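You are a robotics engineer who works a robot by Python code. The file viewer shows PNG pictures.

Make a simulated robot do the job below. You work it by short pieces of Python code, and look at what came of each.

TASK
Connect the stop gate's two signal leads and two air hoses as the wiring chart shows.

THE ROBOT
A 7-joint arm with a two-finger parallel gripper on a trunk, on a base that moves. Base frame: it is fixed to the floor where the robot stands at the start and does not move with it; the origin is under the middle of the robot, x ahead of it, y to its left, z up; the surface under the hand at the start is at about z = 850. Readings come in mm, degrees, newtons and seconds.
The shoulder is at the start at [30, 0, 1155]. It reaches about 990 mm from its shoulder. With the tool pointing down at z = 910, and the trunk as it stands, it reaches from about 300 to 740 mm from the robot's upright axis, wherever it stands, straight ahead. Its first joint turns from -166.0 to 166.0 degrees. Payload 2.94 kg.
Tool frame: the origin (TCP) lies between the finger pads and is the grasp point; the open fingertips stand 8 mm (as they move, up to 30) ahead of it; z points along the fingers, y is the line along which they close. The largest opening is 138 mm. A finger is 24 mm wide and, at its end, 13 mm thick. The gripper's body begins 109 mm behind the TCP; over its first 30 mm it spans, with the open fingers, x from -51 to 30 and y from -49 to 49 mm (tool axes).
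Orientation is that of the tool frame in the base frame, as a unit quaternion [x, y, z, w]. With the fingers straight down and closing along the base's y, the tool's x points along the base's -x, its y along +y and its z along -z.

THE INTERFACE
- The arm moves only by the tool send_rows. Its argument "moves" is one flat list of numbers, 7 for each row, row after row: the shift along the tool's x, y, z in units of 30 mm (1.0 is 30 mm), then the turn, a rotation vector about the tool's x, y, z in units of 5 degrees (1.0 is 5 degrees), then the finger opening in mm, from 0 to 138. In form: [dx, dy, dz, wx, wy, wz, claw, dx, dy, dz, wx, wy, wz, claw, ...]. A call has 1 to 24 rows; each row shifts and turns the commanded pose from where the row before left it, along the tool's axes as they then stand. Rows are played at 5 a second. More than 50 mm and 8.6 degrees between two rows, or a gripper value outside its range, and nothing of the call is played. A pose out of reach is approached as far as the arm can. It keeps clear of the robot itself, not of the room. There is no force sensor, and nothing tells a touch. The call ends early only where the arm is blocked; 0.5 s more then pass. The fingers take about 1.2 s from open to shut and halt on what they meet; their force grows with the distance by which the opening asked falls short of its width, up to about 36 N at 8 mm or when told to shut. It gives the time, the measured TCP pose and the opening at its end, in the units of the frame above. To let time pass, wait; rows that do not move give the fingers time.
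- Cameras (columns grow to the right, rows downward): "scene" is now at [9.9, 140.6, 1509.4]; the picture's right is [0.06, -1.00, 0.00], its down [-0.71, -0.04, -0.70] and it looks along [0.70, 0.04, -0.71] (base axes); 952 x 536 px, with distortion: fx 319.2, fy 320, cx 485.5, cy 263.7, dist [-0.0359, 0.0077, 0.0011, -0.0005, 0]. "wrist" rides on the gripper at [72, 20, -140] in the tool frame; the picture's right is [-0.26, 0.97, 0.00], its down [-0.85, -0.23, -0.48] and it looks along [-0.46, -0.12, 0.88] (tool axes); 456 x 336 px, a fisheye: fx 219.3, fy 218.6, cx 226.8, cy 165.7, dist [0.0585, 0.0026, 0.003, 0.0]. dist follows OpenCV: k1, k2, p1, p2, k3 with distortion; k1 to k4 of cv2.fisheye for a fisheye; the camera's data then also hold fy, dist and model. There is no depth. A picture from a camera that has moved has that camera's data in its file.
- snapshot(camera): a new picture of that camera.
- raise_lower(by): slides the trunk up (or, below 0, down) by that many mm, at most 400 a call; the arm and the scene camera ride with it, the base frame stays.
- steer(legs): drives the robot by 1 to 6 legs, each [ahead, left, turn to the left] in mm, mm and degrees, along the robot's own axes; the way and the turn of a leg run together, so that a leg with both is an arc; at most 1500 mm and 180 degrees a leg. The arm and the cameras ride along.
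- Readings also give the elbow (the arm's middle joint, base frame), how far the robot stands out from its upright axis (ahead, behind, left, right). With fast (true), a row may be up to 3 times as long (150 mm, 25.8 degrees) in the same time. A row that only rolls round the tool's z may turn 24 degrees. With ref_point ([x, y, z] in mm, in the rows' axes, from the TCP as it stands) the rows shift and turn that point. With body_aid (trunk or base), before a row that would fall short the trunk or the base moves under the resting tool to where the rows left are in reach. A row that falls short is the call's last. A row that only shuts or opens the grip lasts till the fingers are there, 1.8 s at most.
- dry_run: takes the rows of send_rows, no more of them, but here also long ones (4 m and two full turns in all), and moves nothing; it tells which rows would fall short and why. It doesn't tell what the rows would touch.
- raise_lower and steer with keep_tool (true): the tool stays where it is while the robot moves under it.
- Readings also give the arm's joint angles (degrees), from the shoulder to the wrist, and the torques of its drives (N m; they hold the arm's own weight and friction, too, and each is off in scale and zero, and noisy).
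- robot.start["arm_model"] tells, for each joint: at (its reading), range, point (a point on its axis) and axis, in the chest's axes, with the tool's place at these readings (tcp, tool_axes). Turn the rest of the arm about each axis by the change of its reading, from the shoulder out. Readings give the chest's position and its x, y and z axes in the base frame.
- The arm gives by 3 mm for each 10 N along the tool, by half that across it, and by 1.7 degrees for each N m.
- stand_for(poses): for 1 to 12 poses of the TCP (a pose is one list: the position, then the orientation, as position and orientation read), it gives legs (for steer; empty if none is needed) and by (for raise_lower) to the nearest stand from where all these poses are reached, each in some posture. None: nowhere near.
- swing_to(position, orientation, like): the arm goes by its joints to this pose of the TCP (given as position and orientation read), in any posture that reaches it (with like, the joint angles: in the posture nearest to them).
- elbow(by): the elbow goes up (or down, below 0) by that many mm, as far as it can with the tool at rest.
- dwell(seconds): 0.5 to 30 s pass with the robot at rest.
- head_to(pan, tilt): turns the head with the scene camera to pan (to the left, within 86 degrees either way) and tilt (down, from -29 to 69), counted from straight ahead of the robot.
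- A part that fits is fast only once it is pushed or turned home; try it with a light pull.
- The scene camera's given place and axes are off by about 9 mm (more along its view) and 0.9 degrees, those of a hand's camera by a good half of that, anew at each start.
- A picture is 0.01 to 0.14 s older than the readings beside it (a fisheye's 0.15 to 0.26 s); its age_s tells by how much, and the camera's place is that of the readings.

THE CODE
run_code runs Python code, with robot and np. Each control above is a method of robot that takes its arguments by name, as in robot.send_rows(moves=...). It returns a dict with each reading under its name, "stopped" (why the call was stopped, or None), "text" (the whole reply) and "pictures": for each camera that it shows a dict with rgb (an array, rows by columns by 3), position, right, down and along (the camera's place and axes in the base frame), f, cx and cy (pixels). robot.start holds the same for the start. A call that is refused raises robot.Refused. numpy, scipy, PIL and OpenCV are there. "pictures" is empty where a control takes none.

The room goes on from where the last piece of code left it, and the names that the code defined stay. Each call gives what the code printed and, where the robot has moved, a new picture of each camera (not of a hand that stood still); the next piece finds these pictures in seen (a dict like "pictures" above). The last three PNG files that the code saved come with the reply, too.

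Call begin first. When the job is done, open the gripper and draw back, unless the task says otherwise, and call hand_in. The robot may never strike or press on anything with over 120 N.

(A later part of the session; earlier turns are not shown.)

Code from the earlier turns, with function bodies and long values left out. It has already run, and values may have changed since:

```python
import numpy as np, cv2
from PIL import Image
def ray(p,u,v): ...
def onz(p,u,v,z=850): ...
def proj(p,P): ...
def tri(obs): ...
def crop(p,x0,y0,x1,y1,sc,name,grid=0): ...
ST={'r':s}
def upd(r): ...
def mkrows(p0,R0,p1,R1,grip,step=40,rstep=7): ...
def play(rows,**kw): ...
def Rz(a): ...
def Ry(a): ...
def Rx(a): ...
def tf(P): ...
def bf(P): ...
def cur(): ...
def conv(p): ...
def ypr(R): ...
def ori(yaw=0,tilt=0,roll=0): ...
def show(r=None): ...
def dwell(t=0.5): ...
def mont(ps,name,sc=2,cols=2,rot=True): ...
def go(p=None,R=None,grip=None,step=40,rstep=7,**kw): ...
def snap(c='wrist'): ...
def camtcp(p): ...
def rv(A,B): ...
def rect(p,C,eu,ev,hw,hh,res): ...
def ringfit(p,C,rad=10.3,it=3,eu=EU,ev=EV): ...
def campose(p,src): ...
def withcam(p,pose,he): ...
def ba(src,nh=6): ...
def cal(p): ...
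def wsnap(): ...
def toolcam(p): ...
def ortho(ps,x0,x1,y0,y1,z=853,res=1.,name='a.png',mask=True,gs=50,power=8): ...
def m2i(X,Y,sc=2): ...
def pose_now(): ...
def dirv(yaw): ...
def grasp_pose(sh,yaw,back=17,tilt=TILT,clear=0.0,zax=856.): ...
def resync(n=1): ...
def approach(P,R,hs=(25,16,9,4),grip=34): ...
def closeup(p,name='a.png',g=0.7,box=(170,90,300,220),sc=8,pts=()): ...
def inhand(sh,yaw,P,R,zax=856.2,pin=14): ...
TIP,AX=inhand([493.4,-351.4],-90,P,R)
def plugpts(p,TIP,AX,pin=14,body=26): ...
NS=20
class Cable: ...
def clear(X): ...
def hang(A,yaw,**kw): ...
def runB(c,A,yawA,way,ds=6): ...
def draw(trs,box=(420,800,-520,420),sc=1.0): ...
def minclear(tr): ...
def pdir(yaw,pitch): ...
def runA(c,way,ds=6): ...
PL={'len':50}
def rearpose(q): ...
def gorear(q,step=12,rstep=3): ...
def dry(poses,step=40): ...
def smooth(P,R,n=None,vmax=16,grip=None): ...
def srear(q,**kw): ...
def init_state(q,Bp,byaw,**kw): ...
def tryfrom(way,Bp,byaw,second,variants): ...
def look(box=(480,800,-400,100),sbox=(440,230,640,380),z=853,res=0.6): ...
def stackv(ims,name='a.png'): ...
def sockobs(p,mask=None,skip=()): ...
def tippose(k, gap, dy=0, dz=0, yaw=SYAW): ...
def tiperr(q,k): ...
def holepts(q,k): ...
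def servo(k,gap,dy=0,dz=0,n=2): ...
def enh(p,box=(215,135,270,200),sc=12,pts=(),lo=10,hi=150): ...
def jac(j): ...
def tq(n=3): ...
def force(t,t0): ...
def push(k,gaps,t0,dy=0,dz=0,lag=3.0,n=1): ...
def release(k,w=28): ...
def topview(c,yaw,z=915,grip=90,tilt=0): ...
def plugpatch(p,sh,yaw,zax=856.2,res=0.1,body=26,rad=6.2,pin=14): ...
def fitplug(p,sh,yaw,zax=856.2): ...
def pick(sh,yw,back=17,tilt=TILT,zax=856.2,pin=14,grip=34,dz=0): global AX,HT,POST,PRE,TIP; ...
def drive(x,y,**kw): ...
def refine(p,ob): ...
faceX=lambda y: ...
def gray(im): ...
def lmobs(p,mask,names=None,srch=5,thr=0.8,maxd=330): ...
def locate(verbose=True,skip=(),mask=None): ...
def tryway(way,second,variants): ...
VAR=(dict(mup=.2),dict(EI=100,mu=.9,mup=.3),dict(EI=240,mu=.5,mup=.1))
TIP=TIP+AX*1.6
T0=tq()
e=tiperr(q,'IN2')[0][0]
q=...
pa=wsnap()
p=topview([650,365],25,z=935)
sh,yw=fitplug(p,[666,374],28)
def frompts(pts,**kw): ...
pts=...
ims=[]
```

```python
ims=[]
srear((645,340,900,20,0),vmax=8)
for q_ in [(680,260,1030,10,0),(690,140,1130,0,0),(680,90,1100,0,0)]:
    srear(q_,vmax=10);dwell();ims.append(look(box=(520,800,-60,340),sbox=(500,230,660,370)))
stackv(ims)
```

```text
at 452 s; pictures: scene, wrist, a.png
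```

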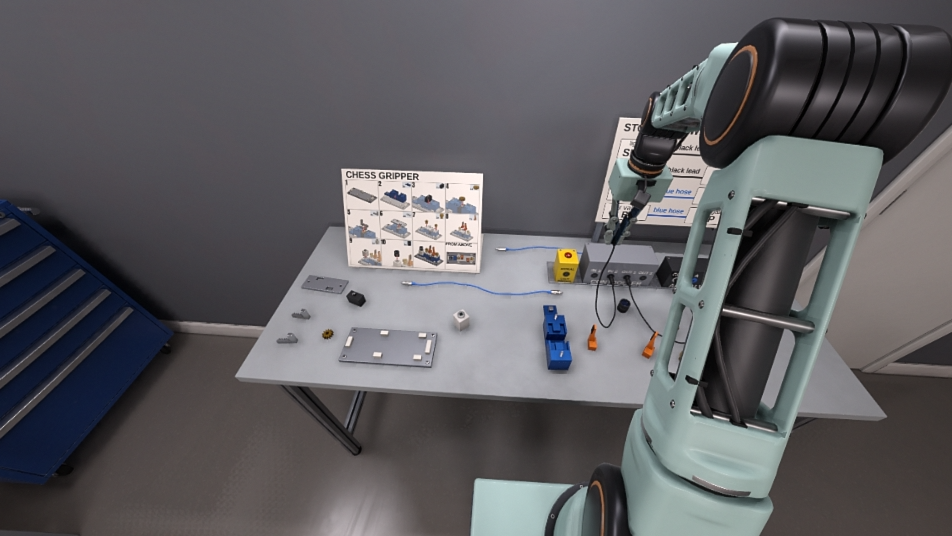

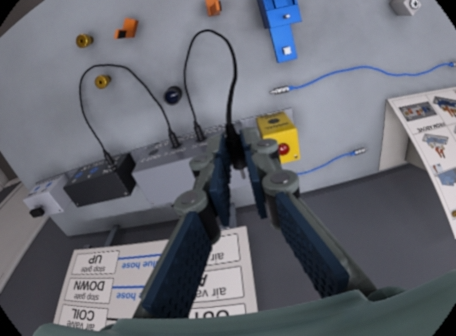

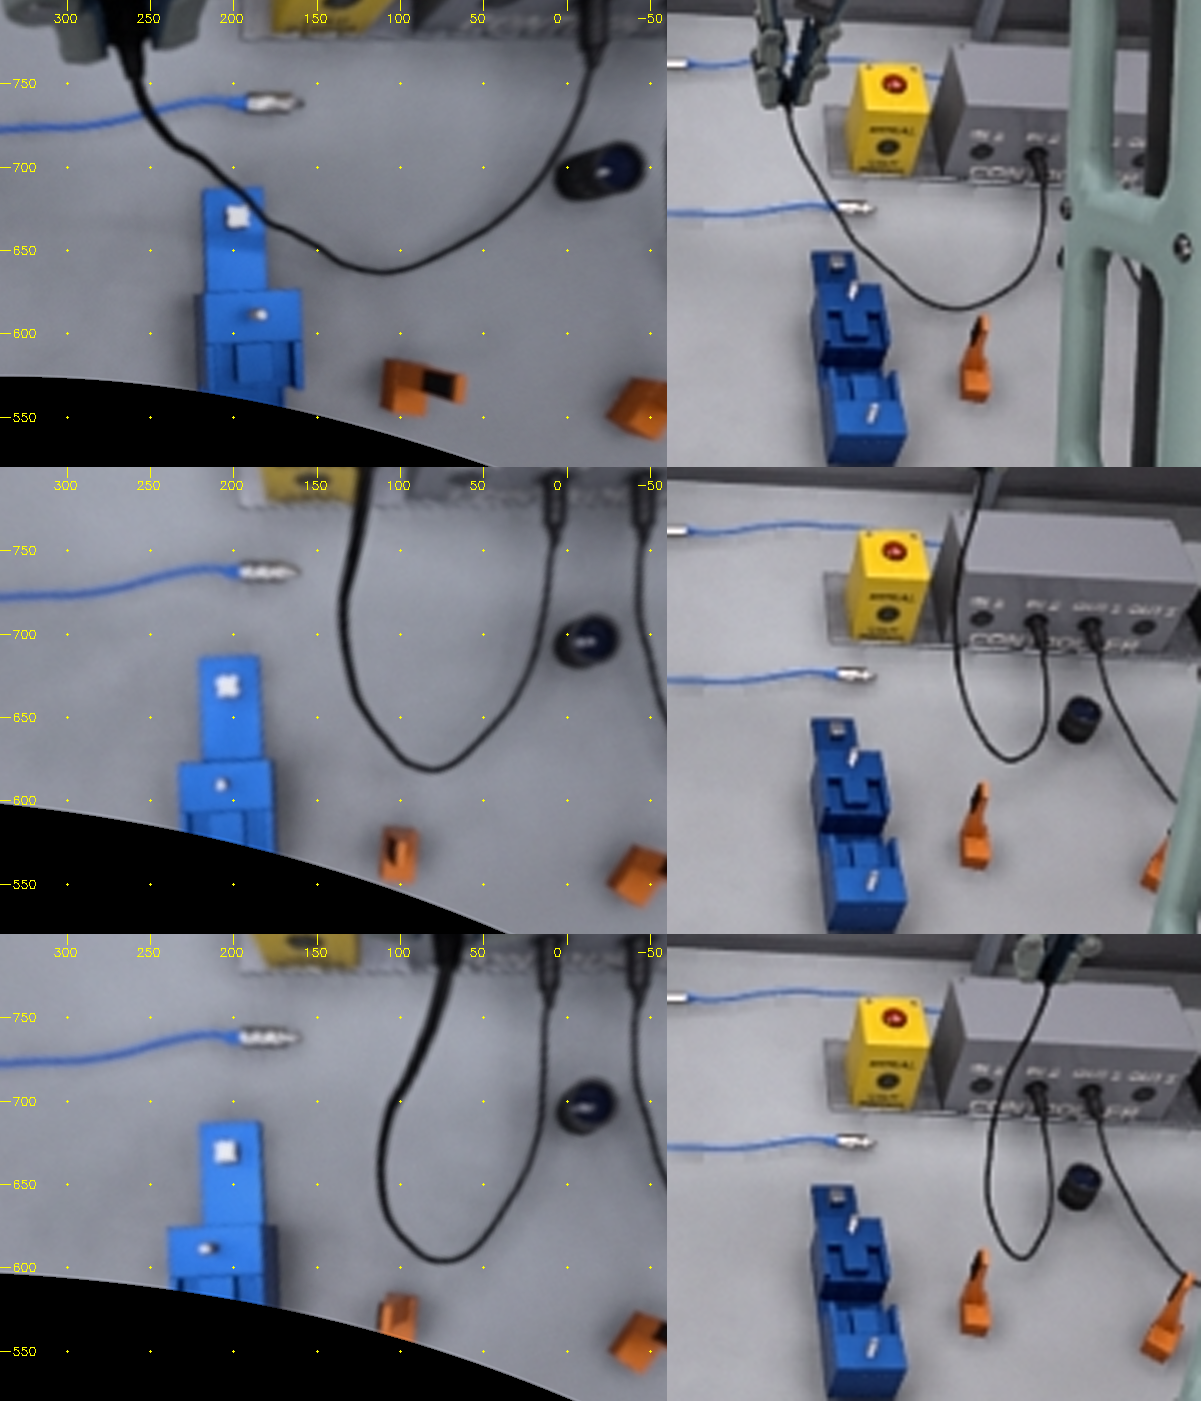

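```python
ims=[]
for q_ in [(690,100,1040,0,0),(702,120,985,0,0)]:
    srear(q_,vmax=7);dwell();ims.append(look(box=(520,800,-60,340),sbox=(500,230,660,370)))
stackv(ims)
```

```text
at 459 s; pictures: scene, wrist, a.png
```

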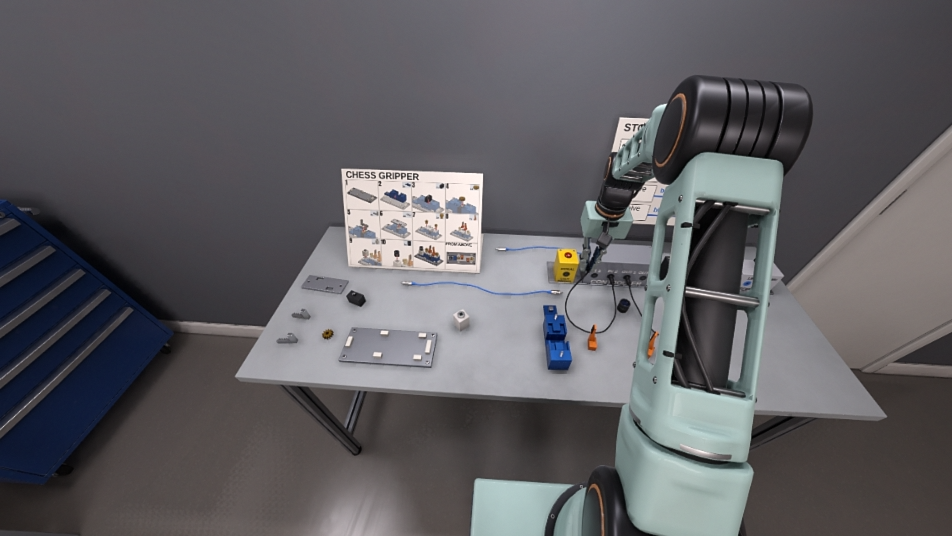

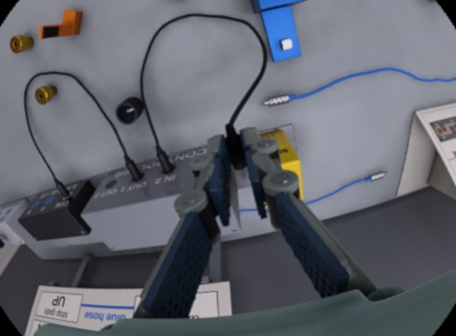

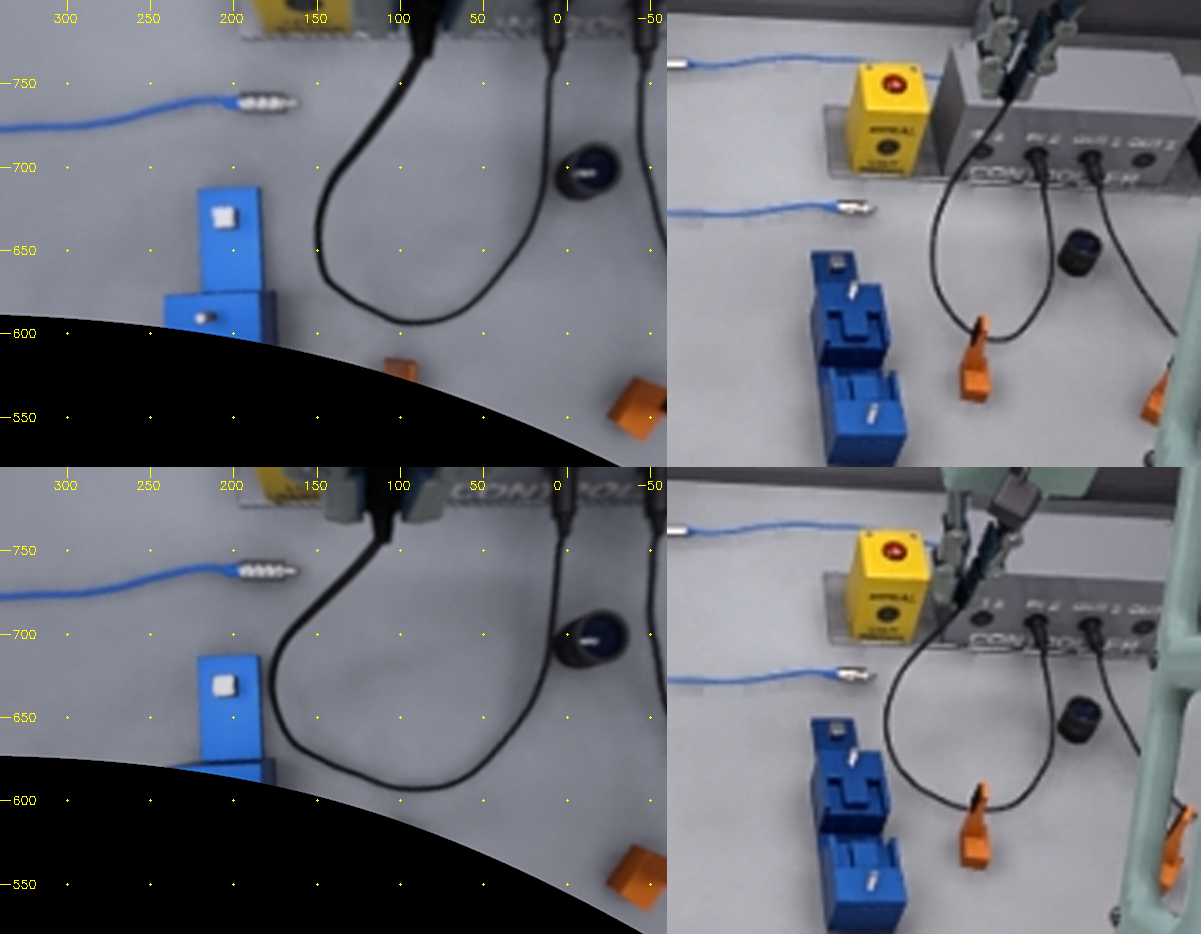

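```python
srear((714,142,930,0,0),vmax=6)
smooth(*tippose('SIG',10),vmax=5);dwell()
im=look(box=(520,800,-60,340),sbox=(500,230,660,370));stackv([im],'c.png')
q1=servo('SIG',3)
Image.fromarray(np.hstack([enh(POST,pts=plugpts(q1,TIP,AX)),enh(q1,pts=plugpts(q1,TIP,AX)+holepts(q1,'SIG'))])).save('b.png')
ST['cmd']=q1['pose'];go(*tippose('SIG',2,0,.4));T0=tq()
q=push('SIG',[0.5,-1,-2.5,-4,-6],T0,dz=.4,lag=2.2)
```

```text
locate ['IN1', 'OUT2', 'lIN2', 'lOUT1', 'lOUT2', 'n1', 'n2'] corr [ 0.48 -0.29 -0.79 -0.01 -0.01 -0.05] rms 0.16
tip err [-2.32 -0.38 -0.39] [ 0.14  4.81 -0.05] [-0.03, -22.07, 0.03, -6.52, -0.02, -0.1, -0.1]
cmd -0.5 tip [-1.11 -0.48  0.06] ypr [ 0.11  4.76 -0.09] F [-0.1 -0.2  0.3] w 12.8
cmd 1 tip [ 0.62 -0.08  0.46] ypr [ 0.15  4.73 -0.01] F [-0.1  0.1  0.9] w 12.8
cmd 2.5 tip [ 2.58 -0.18  0.26] ypr [ 0.12  4.75 -0.09] F [-0.1 -0.1  0.6] w 12.8
cmd 4 tip [3.64 0.28 0.42] ypr [ 0.17  4.71 -0.02] F [ 0.9 -0.7  0.8] w 12.8
cmd 6 tip [5.01 0.34 0.42] ypr [ 0.4   4.83 -0.31] F [ 3.4 -1.7  0.3] w 12.8
at 475 s; pictures: scene, wrist, c.png, b.png, a.png
```

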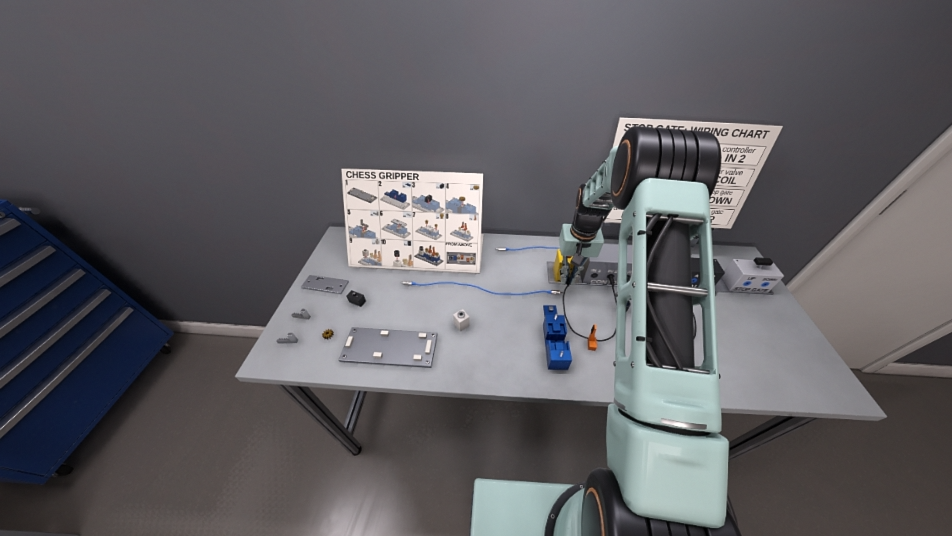

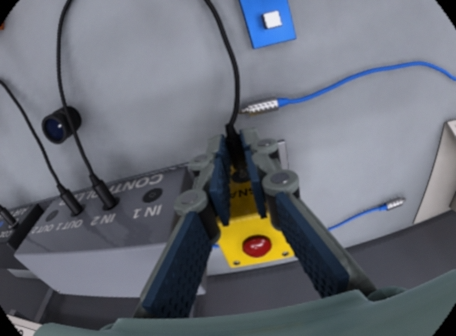

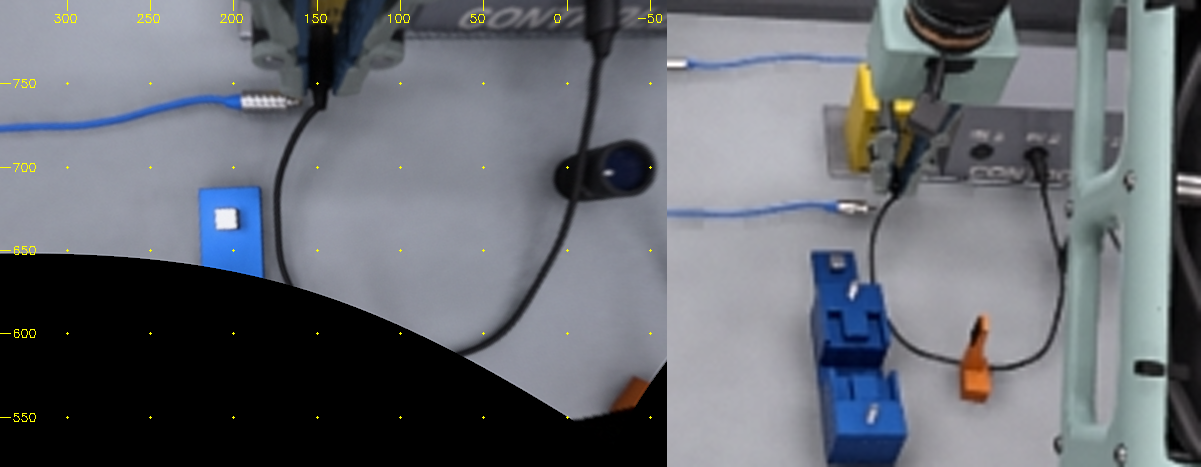

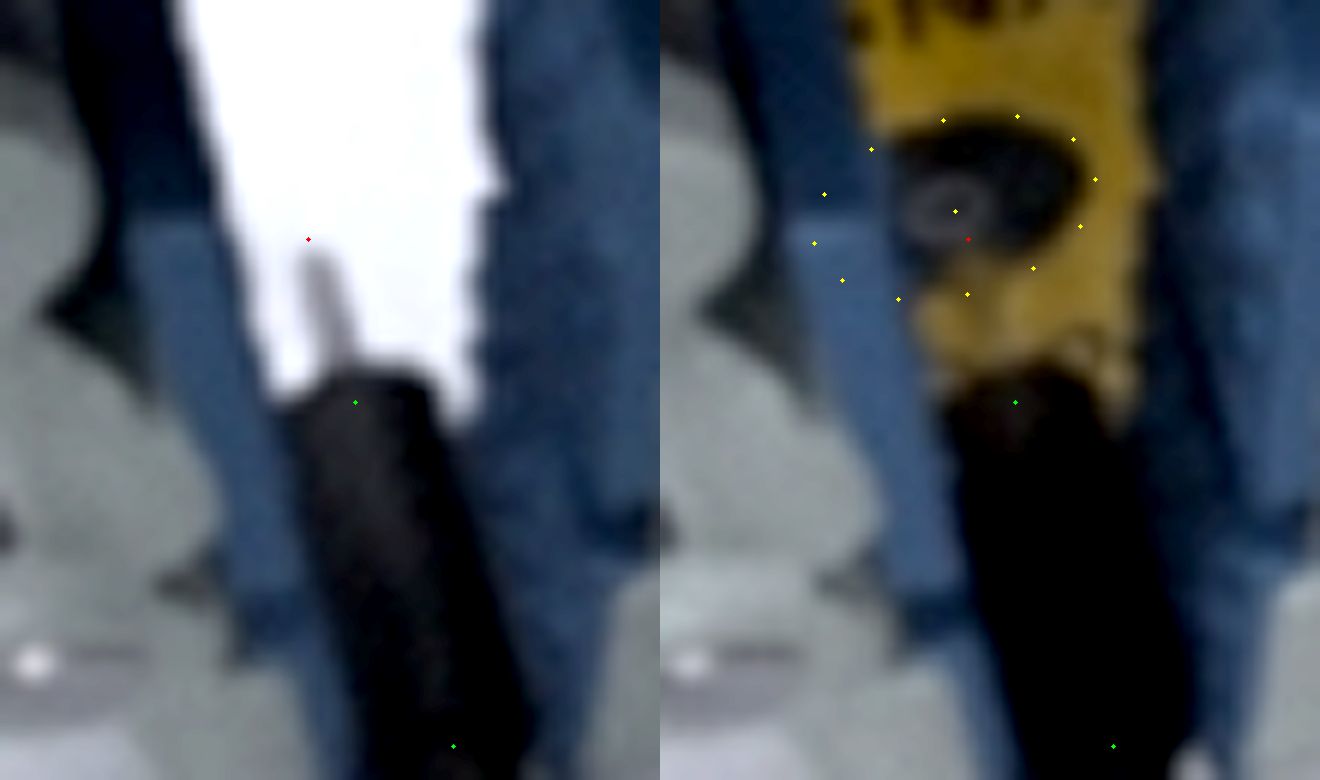

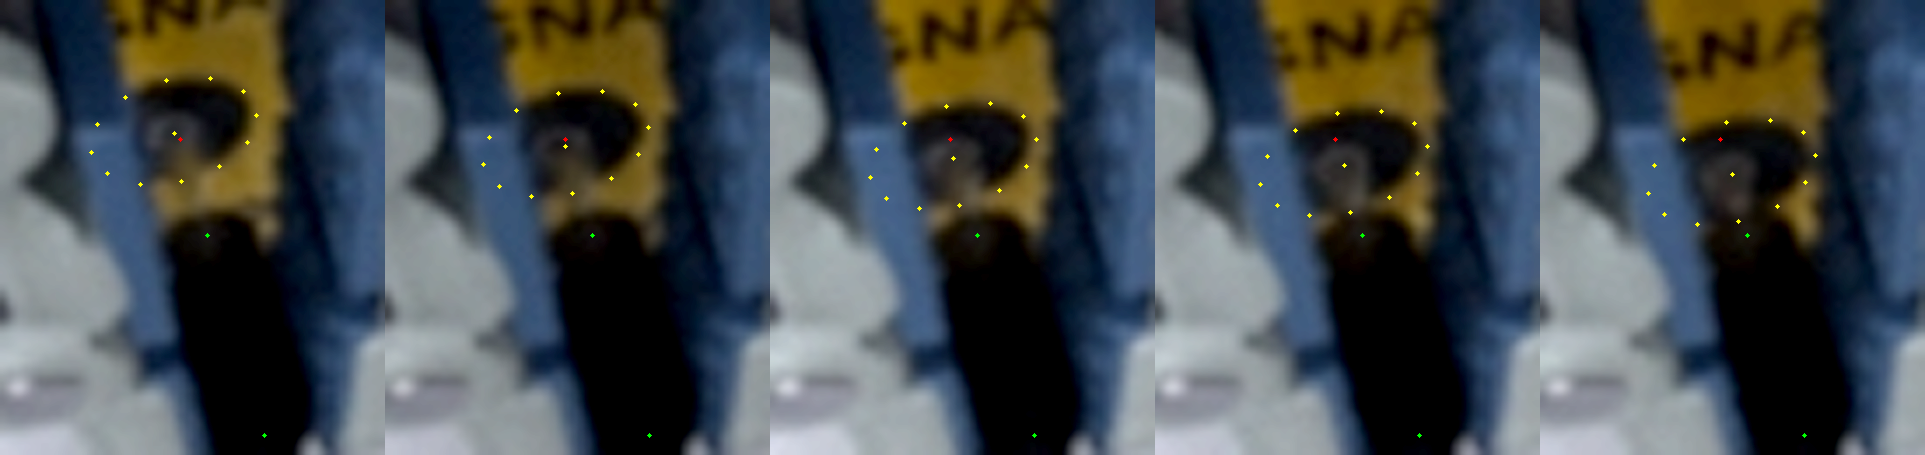

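```python
q=push('SIG',[-9,-12,-14,-16,-18,-20,-22],T0,dy=.3,dz=.4,lag=7.5,n=1)
e=round(tiperr(q,'SIG')[0][0],1)
if e>13.5: q=push('SIG',[-e-.7,-e+2.0,-e-4,-e-.5],T0,dy=.3,dz=.4,lag=9,n=1)
```

```text
cmd 9 tip [7.75 0.32 0.37] ypr [ 0.3   4.72 -0.43] F [ 3.1 -0.3  1.7] w 12.8
cmd 12 tip [8.77 0.35 0.41] ypr [ 0.3   4.59 -0.42] F [ 5.1 -0.3  1.4] w 12.8
cmd 14 tip [9.56 0.44 0.44] ypr [ 0.28  4.39 -0.43] F [ 7.7 -0.3  1.2] w 12.8
cmd 16 tip [10.28  0.41  0.58] ypr [ 0.39  4.2  -0.29] F [10.4 -1.4  0.7] w 12.8
cmd 18 tip [11.13  0.31  0.18] ypr [ 0.27  4.04 -0.45] F [12.8 -0.2  0.4] w 12.8
cmd 20 tip [14.96  0.47  0.43] ypr [ 0.29  4.3  -0.42] F [ 9.1 -0.2  0.9] w 12.8
cmd 22 tip [15.04  0.37  0.27] ypr [ 0.35  4.16 -0.35] F [13.5 -1.5 -2.4] w 12.8
cmd 15.7 tip [15.15  0.36  0.31] ypr [ 0.28  4.85 -0.45] F [ 0.6 -0.1  3.5] w 12.8
cmd 13.0 tip [15.06  0.39  0.5 ] ypr [ 0.3   5.41 -0.4 ] F [-4.8 -0.3  3.2] w 12.8
cmd 19.0 tip [15.13  0.35  0.26] ypr [ 0.31  4.55 -0.36] F [ 8.6 -1.3 -0.8] w 12.8
cmd 15.5 tip [15.19  0.3   0.17] ypr [ 0.26  4.8  -0.46] F [ 2.7 -0.1  1.3] w 12.8
at 487 s; pictures: scene, wrist, a.png
```

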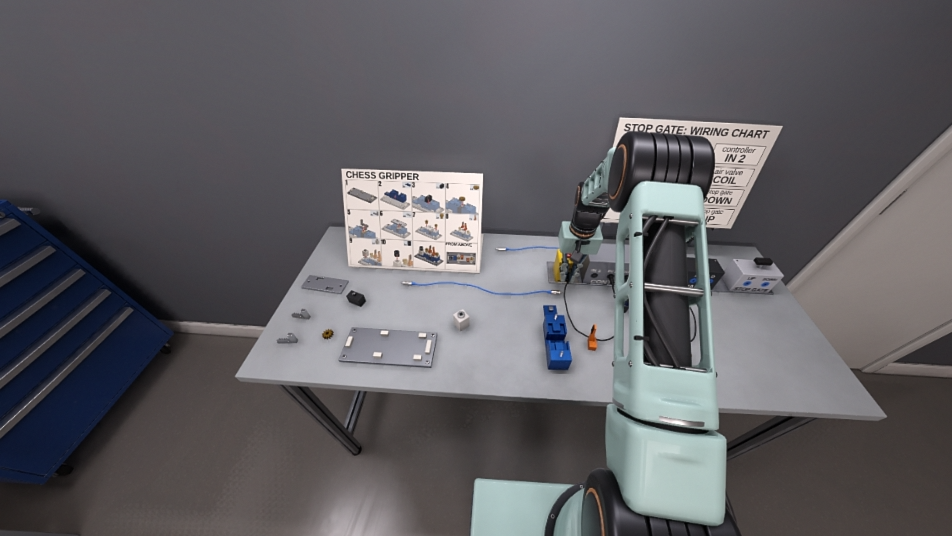

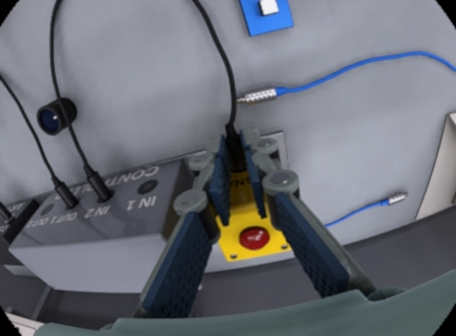

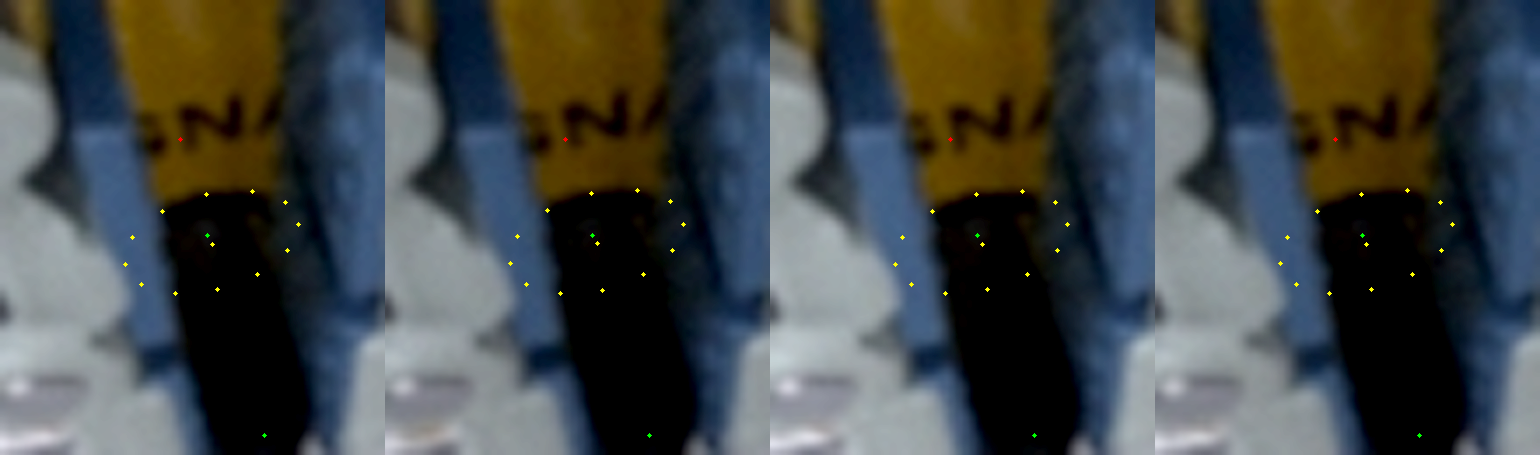

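```python
release('SIG',26)
go([700,120,1040],ori(0,-8),grip=138);dwell();pa=wsnap()
ortho([pa],520,800,-100,300,z=853,res=0.4,gs=20,name='b.png')
HV=[]
go([735,260,990],ori(0,0),grip=90)
for P_,o_ in [([740,225,935],(0,0)),([700,230,935],(0,15))]:
    go(P_,ori(*o_),grip=60);dwell();HV.append(wsnap())
go([760,200,1000],ori(0,-10),grip=90);dwell();HV.append(wsnap());show()
ims=[ortho([p],718,758,145,220,z=857,res=0.1,name=None,gs=10,mask=False) for p in HV+[pa]]
Image.fromarray(np.vstack([np.hstack(ims[:2]),np.hstack(ims[2:])])).save('a.png')
```

```text
t 497.3 p [ 761.68  200.57 1001.3 ] yaw,tilt,roll [  0.23 -10.06  -0.24] w 90.0 j [0.7, 59.7, -0.4, 53.5, 0.0, 76.9, -0.7] base [118.06 205.59] 0.7 chest z 1223.8
at 497 s; pictures: scene, wrist, b.png, a.png
```

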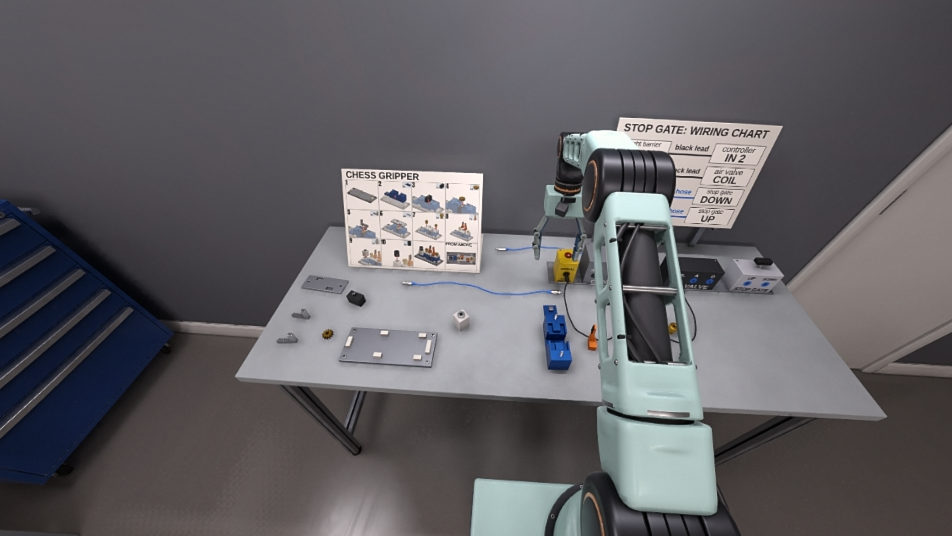

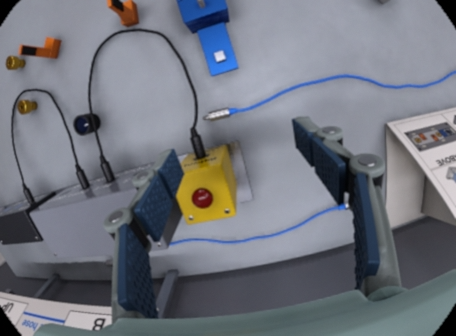

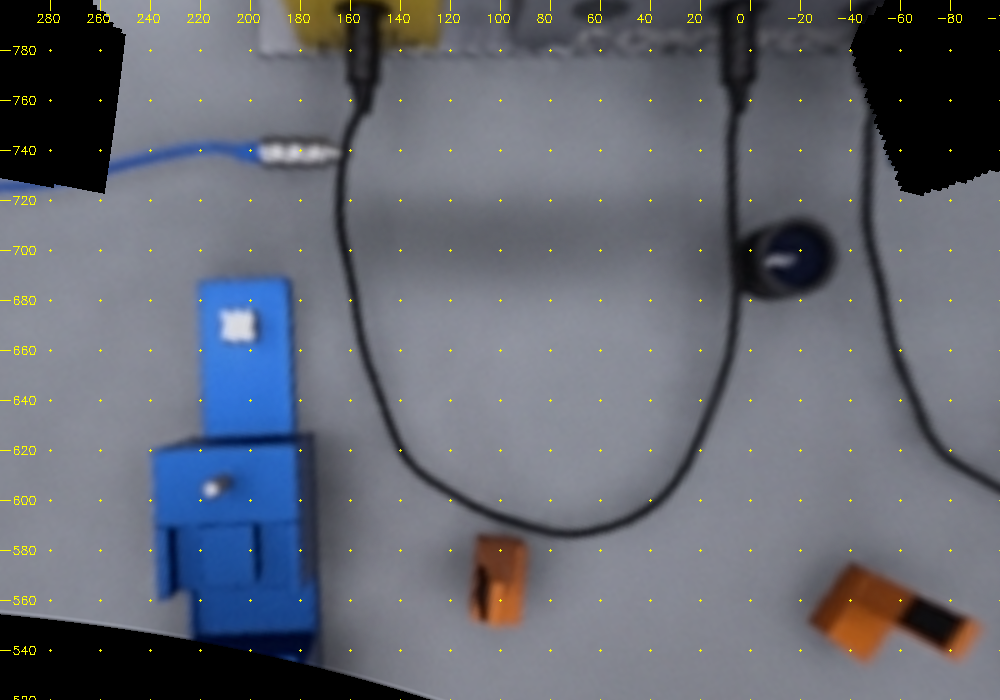

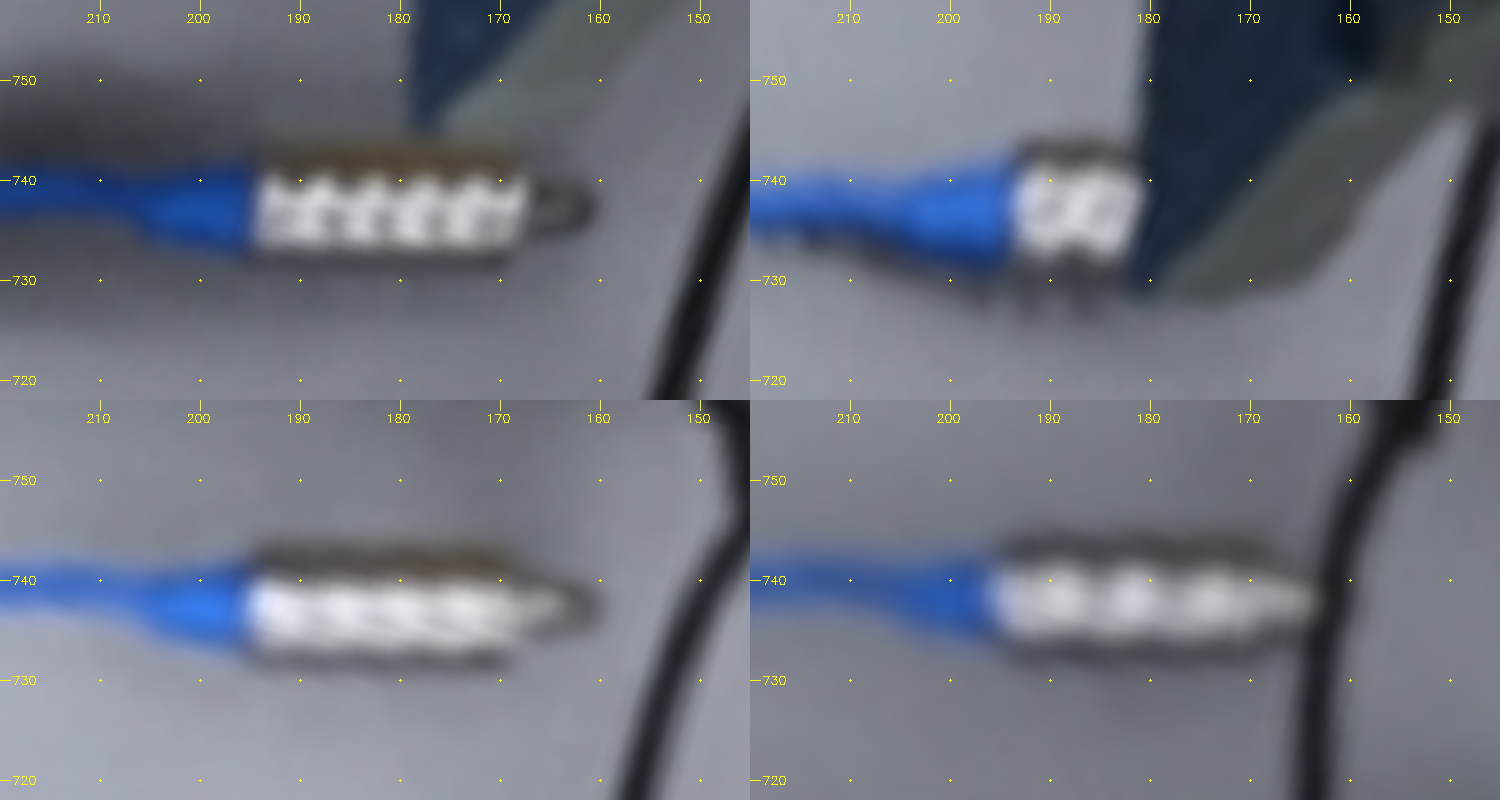

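```python
go([620,300,1060],ori(30,0),grip=60)
drive(120,420)
go([720,600,1000],ori(90,0),grip=60)
p=topview([742,633],90,z=925,grip=40);show()
Image.fromarray(plugpatch(p,[742,646],90,pin=8)).save('a.png')
```

```text
took 2.6999999999999886
t 501.9 p [ 621.03  514.41 1061.8 ] yaw,tilt,roll [30.19 -0.21  0.08] w 60.1 j [-4.8, 26.7, 7.5, 103.0, -4.4, 50.8, -15.3] base [118.82 424.02] 0.4 chest z 1222.4
t 506.3 p [753.52 696.15 926.3 ] yaw,tilt,roll [89.95  0.02  0.16] w 40.2 j [-16.0, 67.1, 18.1, 53.5, -18.9, 61.9, -57.1] base [118.82 424.02] 0.4 chest z 1222.4
at 506 s; pictures: scene, wrist, a.png
```

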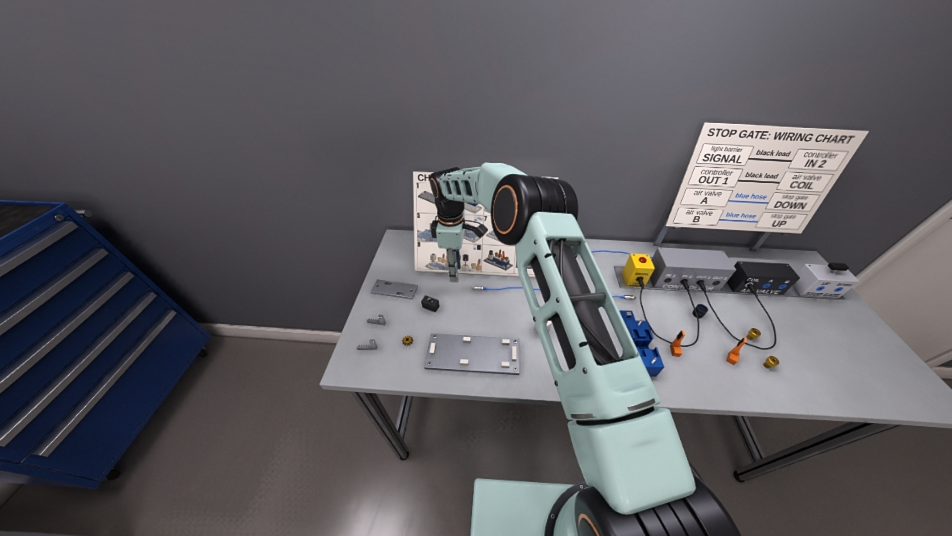

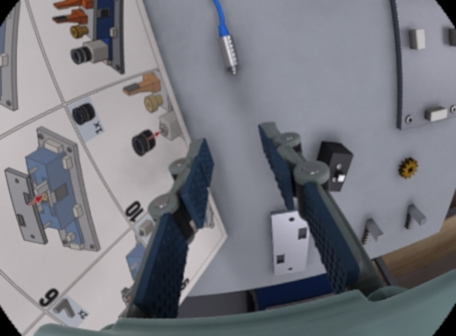

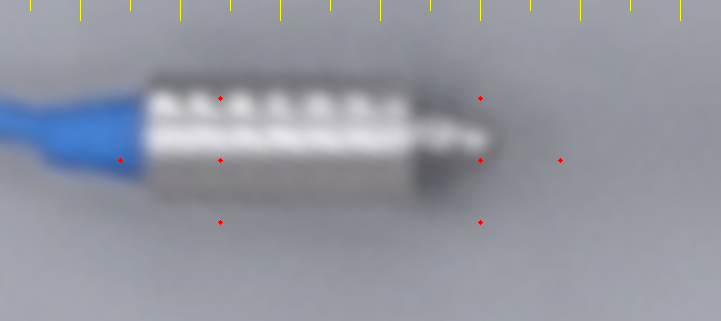

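```python
sh,yw=np.array([739.7,639.2]),89.6
Image.fromarray(plugpatch(p,sh,yw,pin=8)).save('b.png')
PD=dict(pin=8);PL['len']=44
def enh(p,box=(215,135,270,200),sc=12,pts=(),lo=10,hi=None):
    x0,y0,x1,y1=box
    c=cv2.resize(p['rgb'][y0:y1,x0:x1],None,fx=sc,fy=sc,interpolation=cv2.INTER_CUBIC).astype(float)
    hi=hi or max(120,np.percentile(c,99.5))
    c=np.clip((c-lo)/(hi-lo),0,1)**.8*255;c=c.astype(np.uint8)
    for (u,v),col in pts: cv2.circle(c,(int((u-x0+.5)*sc),int((v-y0+.5)*sc)),2,col,-1)
    return np.ascontiguousarray(c[::-1,::-1])
pick(sh,yw,pin=8,grip=30,dz=0.5)
```

```text
offset [ 0.25 -0.15  0.02] [-0.03  0.02 -0.2 ] sd [0.21 0.29 0.44]
F [ 0.  -0.1 -0.4]
F [-0.  -0.2 -2.5] [ 0.07 -0.16  1.06]
t 517.0 p [741.24 620.27 880.6 ] yaw,tilt,roll [89.87  4.89  0.  ] w 12.9 j [-5.0, 64.1, 19.8, 69.7, -17.8, 47.7, -63.6] base [118.82 424.02] 0.4 chest z 1222.4
[-24.9   -0.45  24.71] [-1.    0.    0.09]
at 518 s; pictures: scene, wrist, b.png, a.png
```

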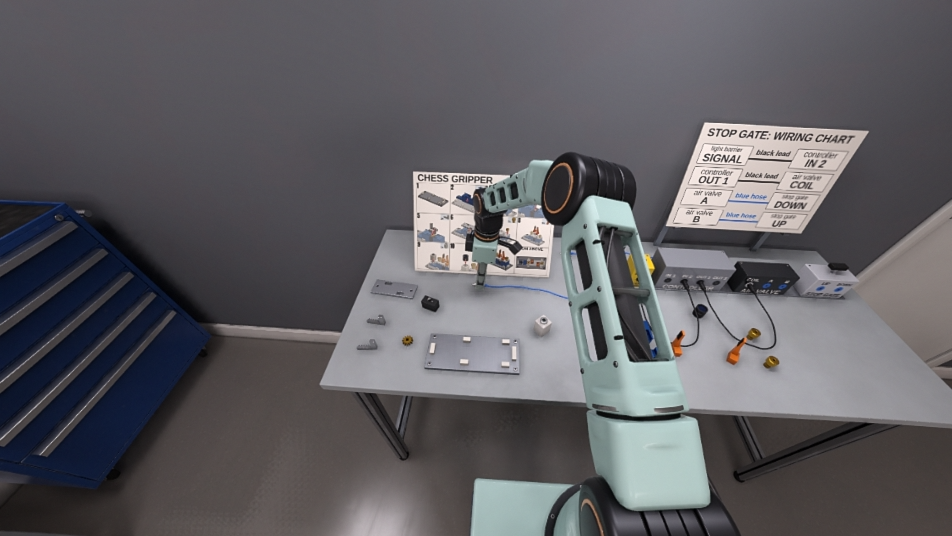

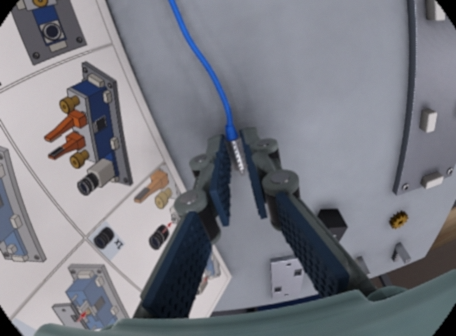

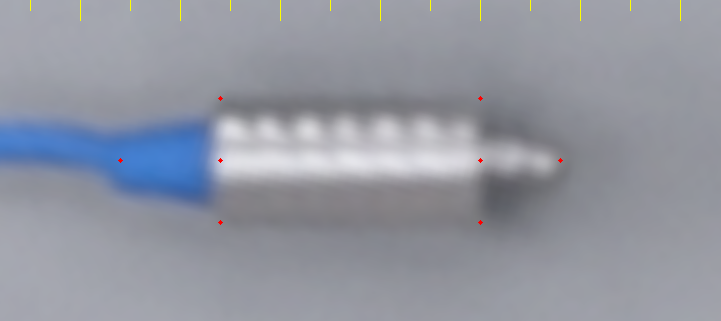

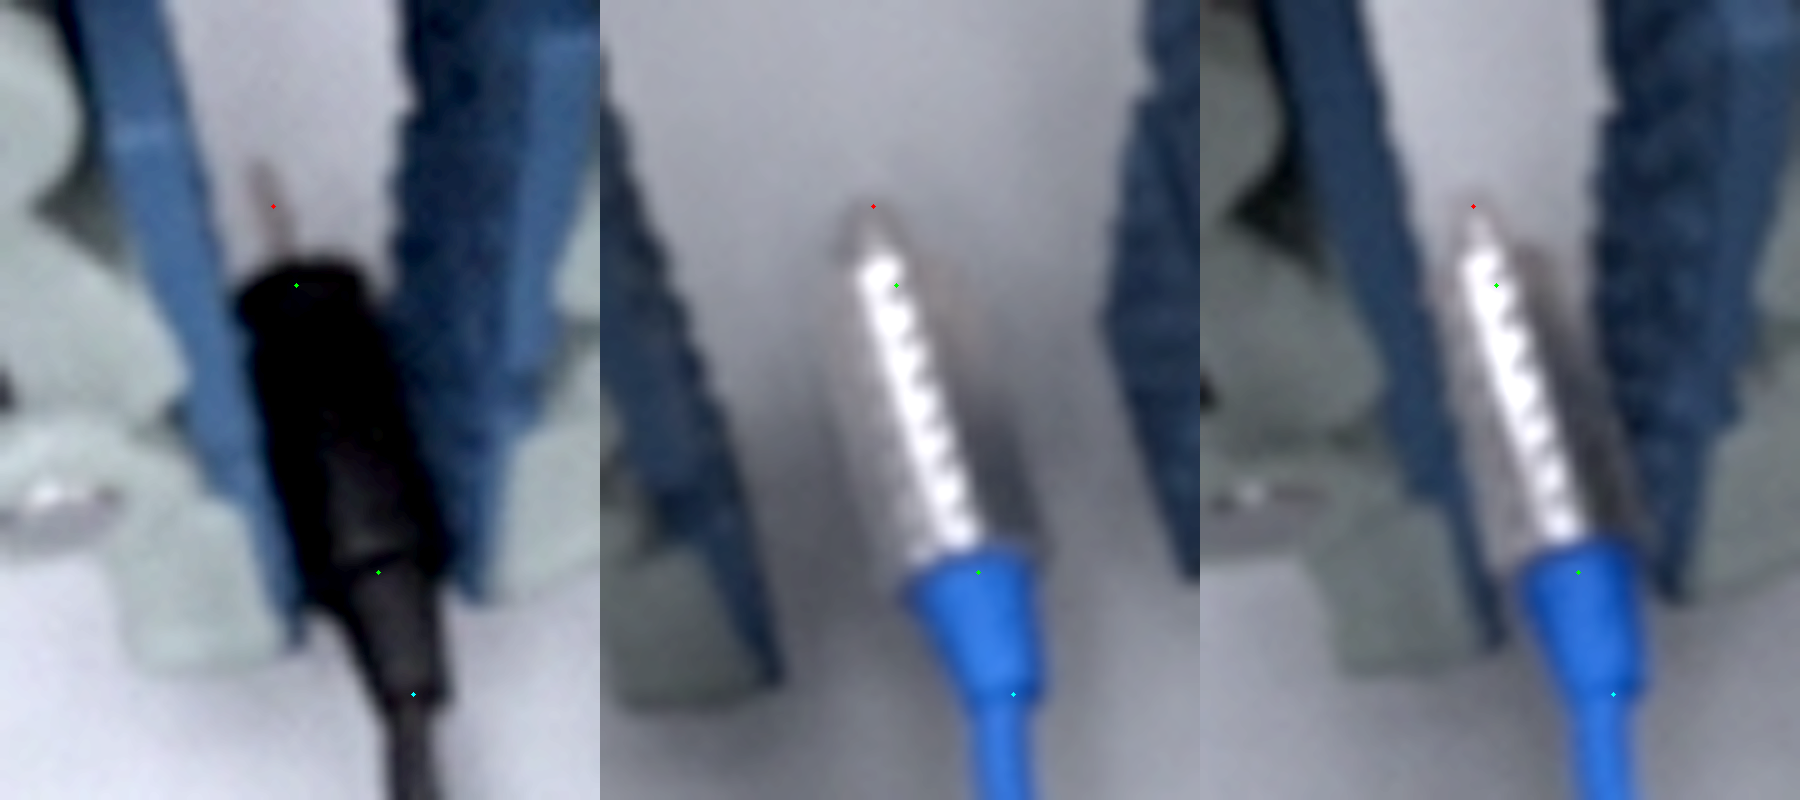

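```python
way=[(736,595,950,90,0),(722,570,1080,90,0),(705,500,1190,80,0),(690,430,1270,60,5),(670,400,1330,40,10),(600,380,1420,20,10)]
dry([rearpose(q) for q in way])
SS=[]
for q_ in way[:5]:
    srear(q_,vmax=10);dwell();SS.append(snap('scene'))
show()
ims=[crop(p,450,110,730,380,2.2,'tmp.jpg') for p in SS[1:]]
Image.fromarray(np.vstack([np.hstack(ims[:2]),np.hstack(ims[2:])])).save('a.png')
```

```text
every row is in reach
t 538.5 p [ 680.08  408.41 1354.6 ] yaw,tilt,roll [40.17 14.86  0.09] w 12.9 j [19.7, 17.1, 16.9, 69.3, 5.4, 83.6, -43.8] base [118.82 424.02] 0.4 chest z 1222.4
at 539 s; pictures: scene, wrist, a.png
```

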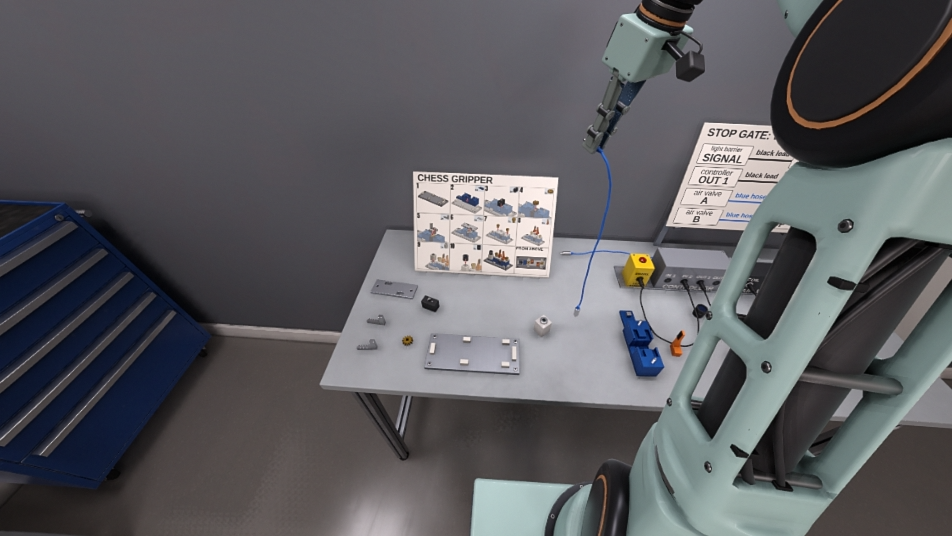

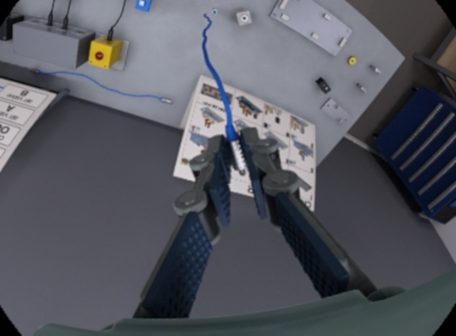

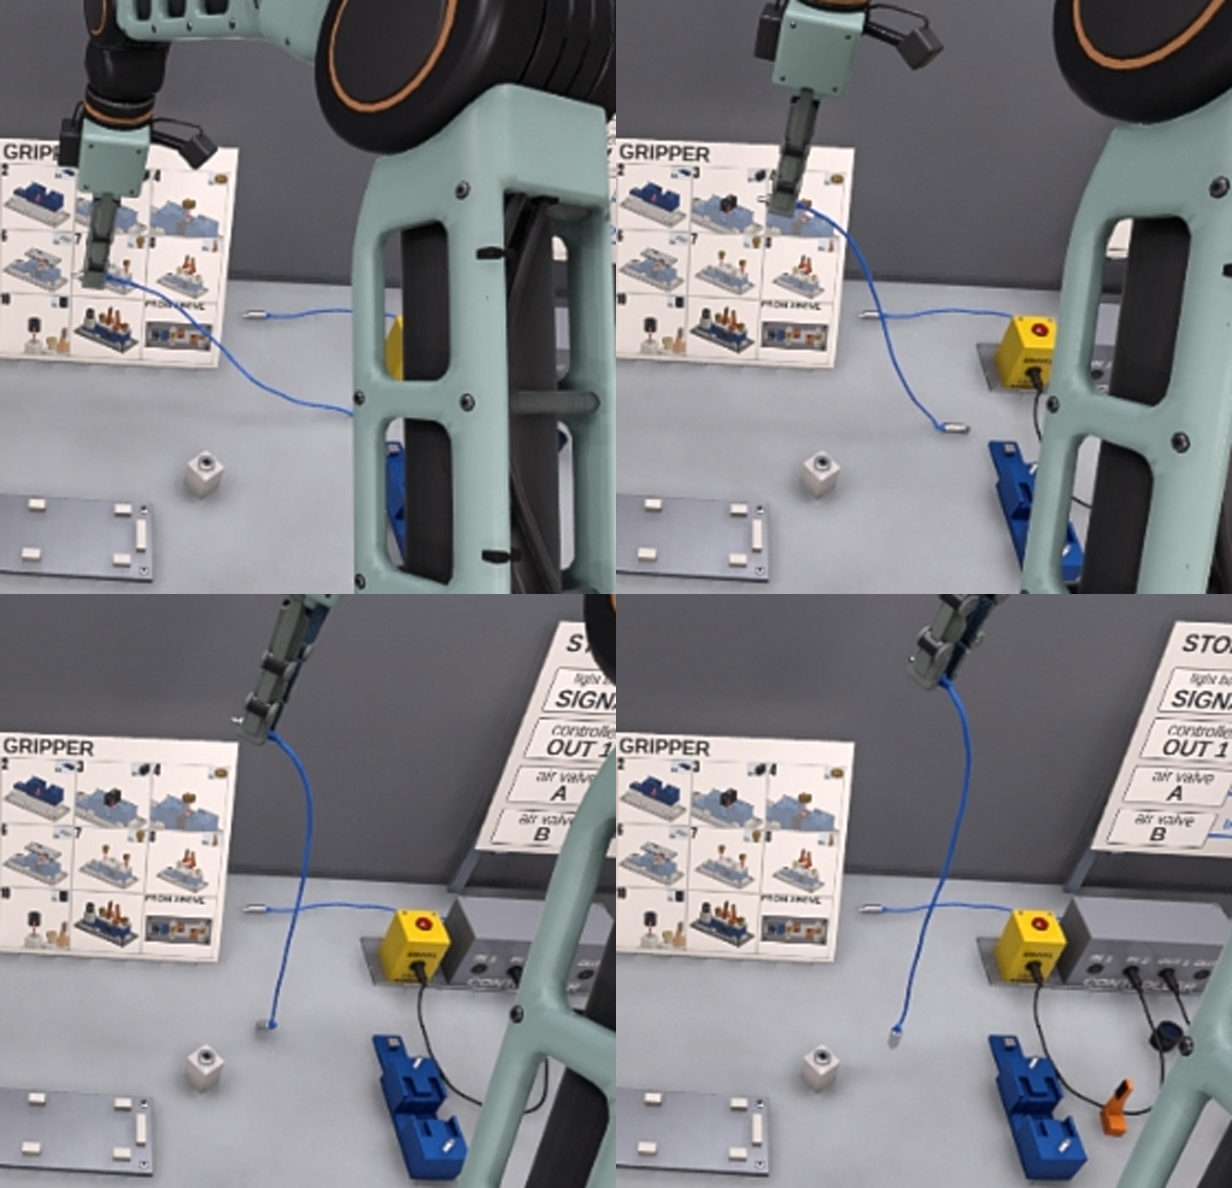

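```python
dry([rearpose((610,400,1460,0,20))])
srear((610,400,1460,0,20),vmax=10);dwell(1)
drive(120,-260)
dwell(3);q=snap('scene');print(ST['r']['text'])
```

```text
every row is in reach
took 6.2999999999999545
t 553.5 p [ 620.84 -278.98 1487.2 ] yaw,tilt,roll [ 0.36 24.98  0.08] w 12.9 j [17.6, 0.6, 13.7, 69.6, 1.4, 84.8, -3.5] base [ 116.22 -259.38] 0.5 chest z 1222.3
clock: 556.5
position: [664.0, -149.7, 1487.2]
orientation: [-0.101, 0.971, 0.023, 0.215]
gripper_width: 12.9
joint angles: [17.6, 0.6, 13.7, 69.6, 1.4, 84.8, -3.6]
joint torques: [-0.06, -10.04, 0.08, -8.49, 0.03, -0.83, -0.09]
elbow: [235.5, -216.9, 1582.9]
trunk travel left (down, up): [-444.0, 10.0]
robot x, y, heading: [165.7, -231.0, 12.0]
stands out: [523.0, 283.0, 283.0, 283.0]
chest position: [169.7, -228.7, 1222.3]
chest axes: [[0.978, 0.2085, 0.0], [-0.2085, 0.978, 0.0], [0.0, 0.0, 1.0]]
head pan, tilt: [3.5, 45.3]
at 557 s; pictures: scene, wrist
```

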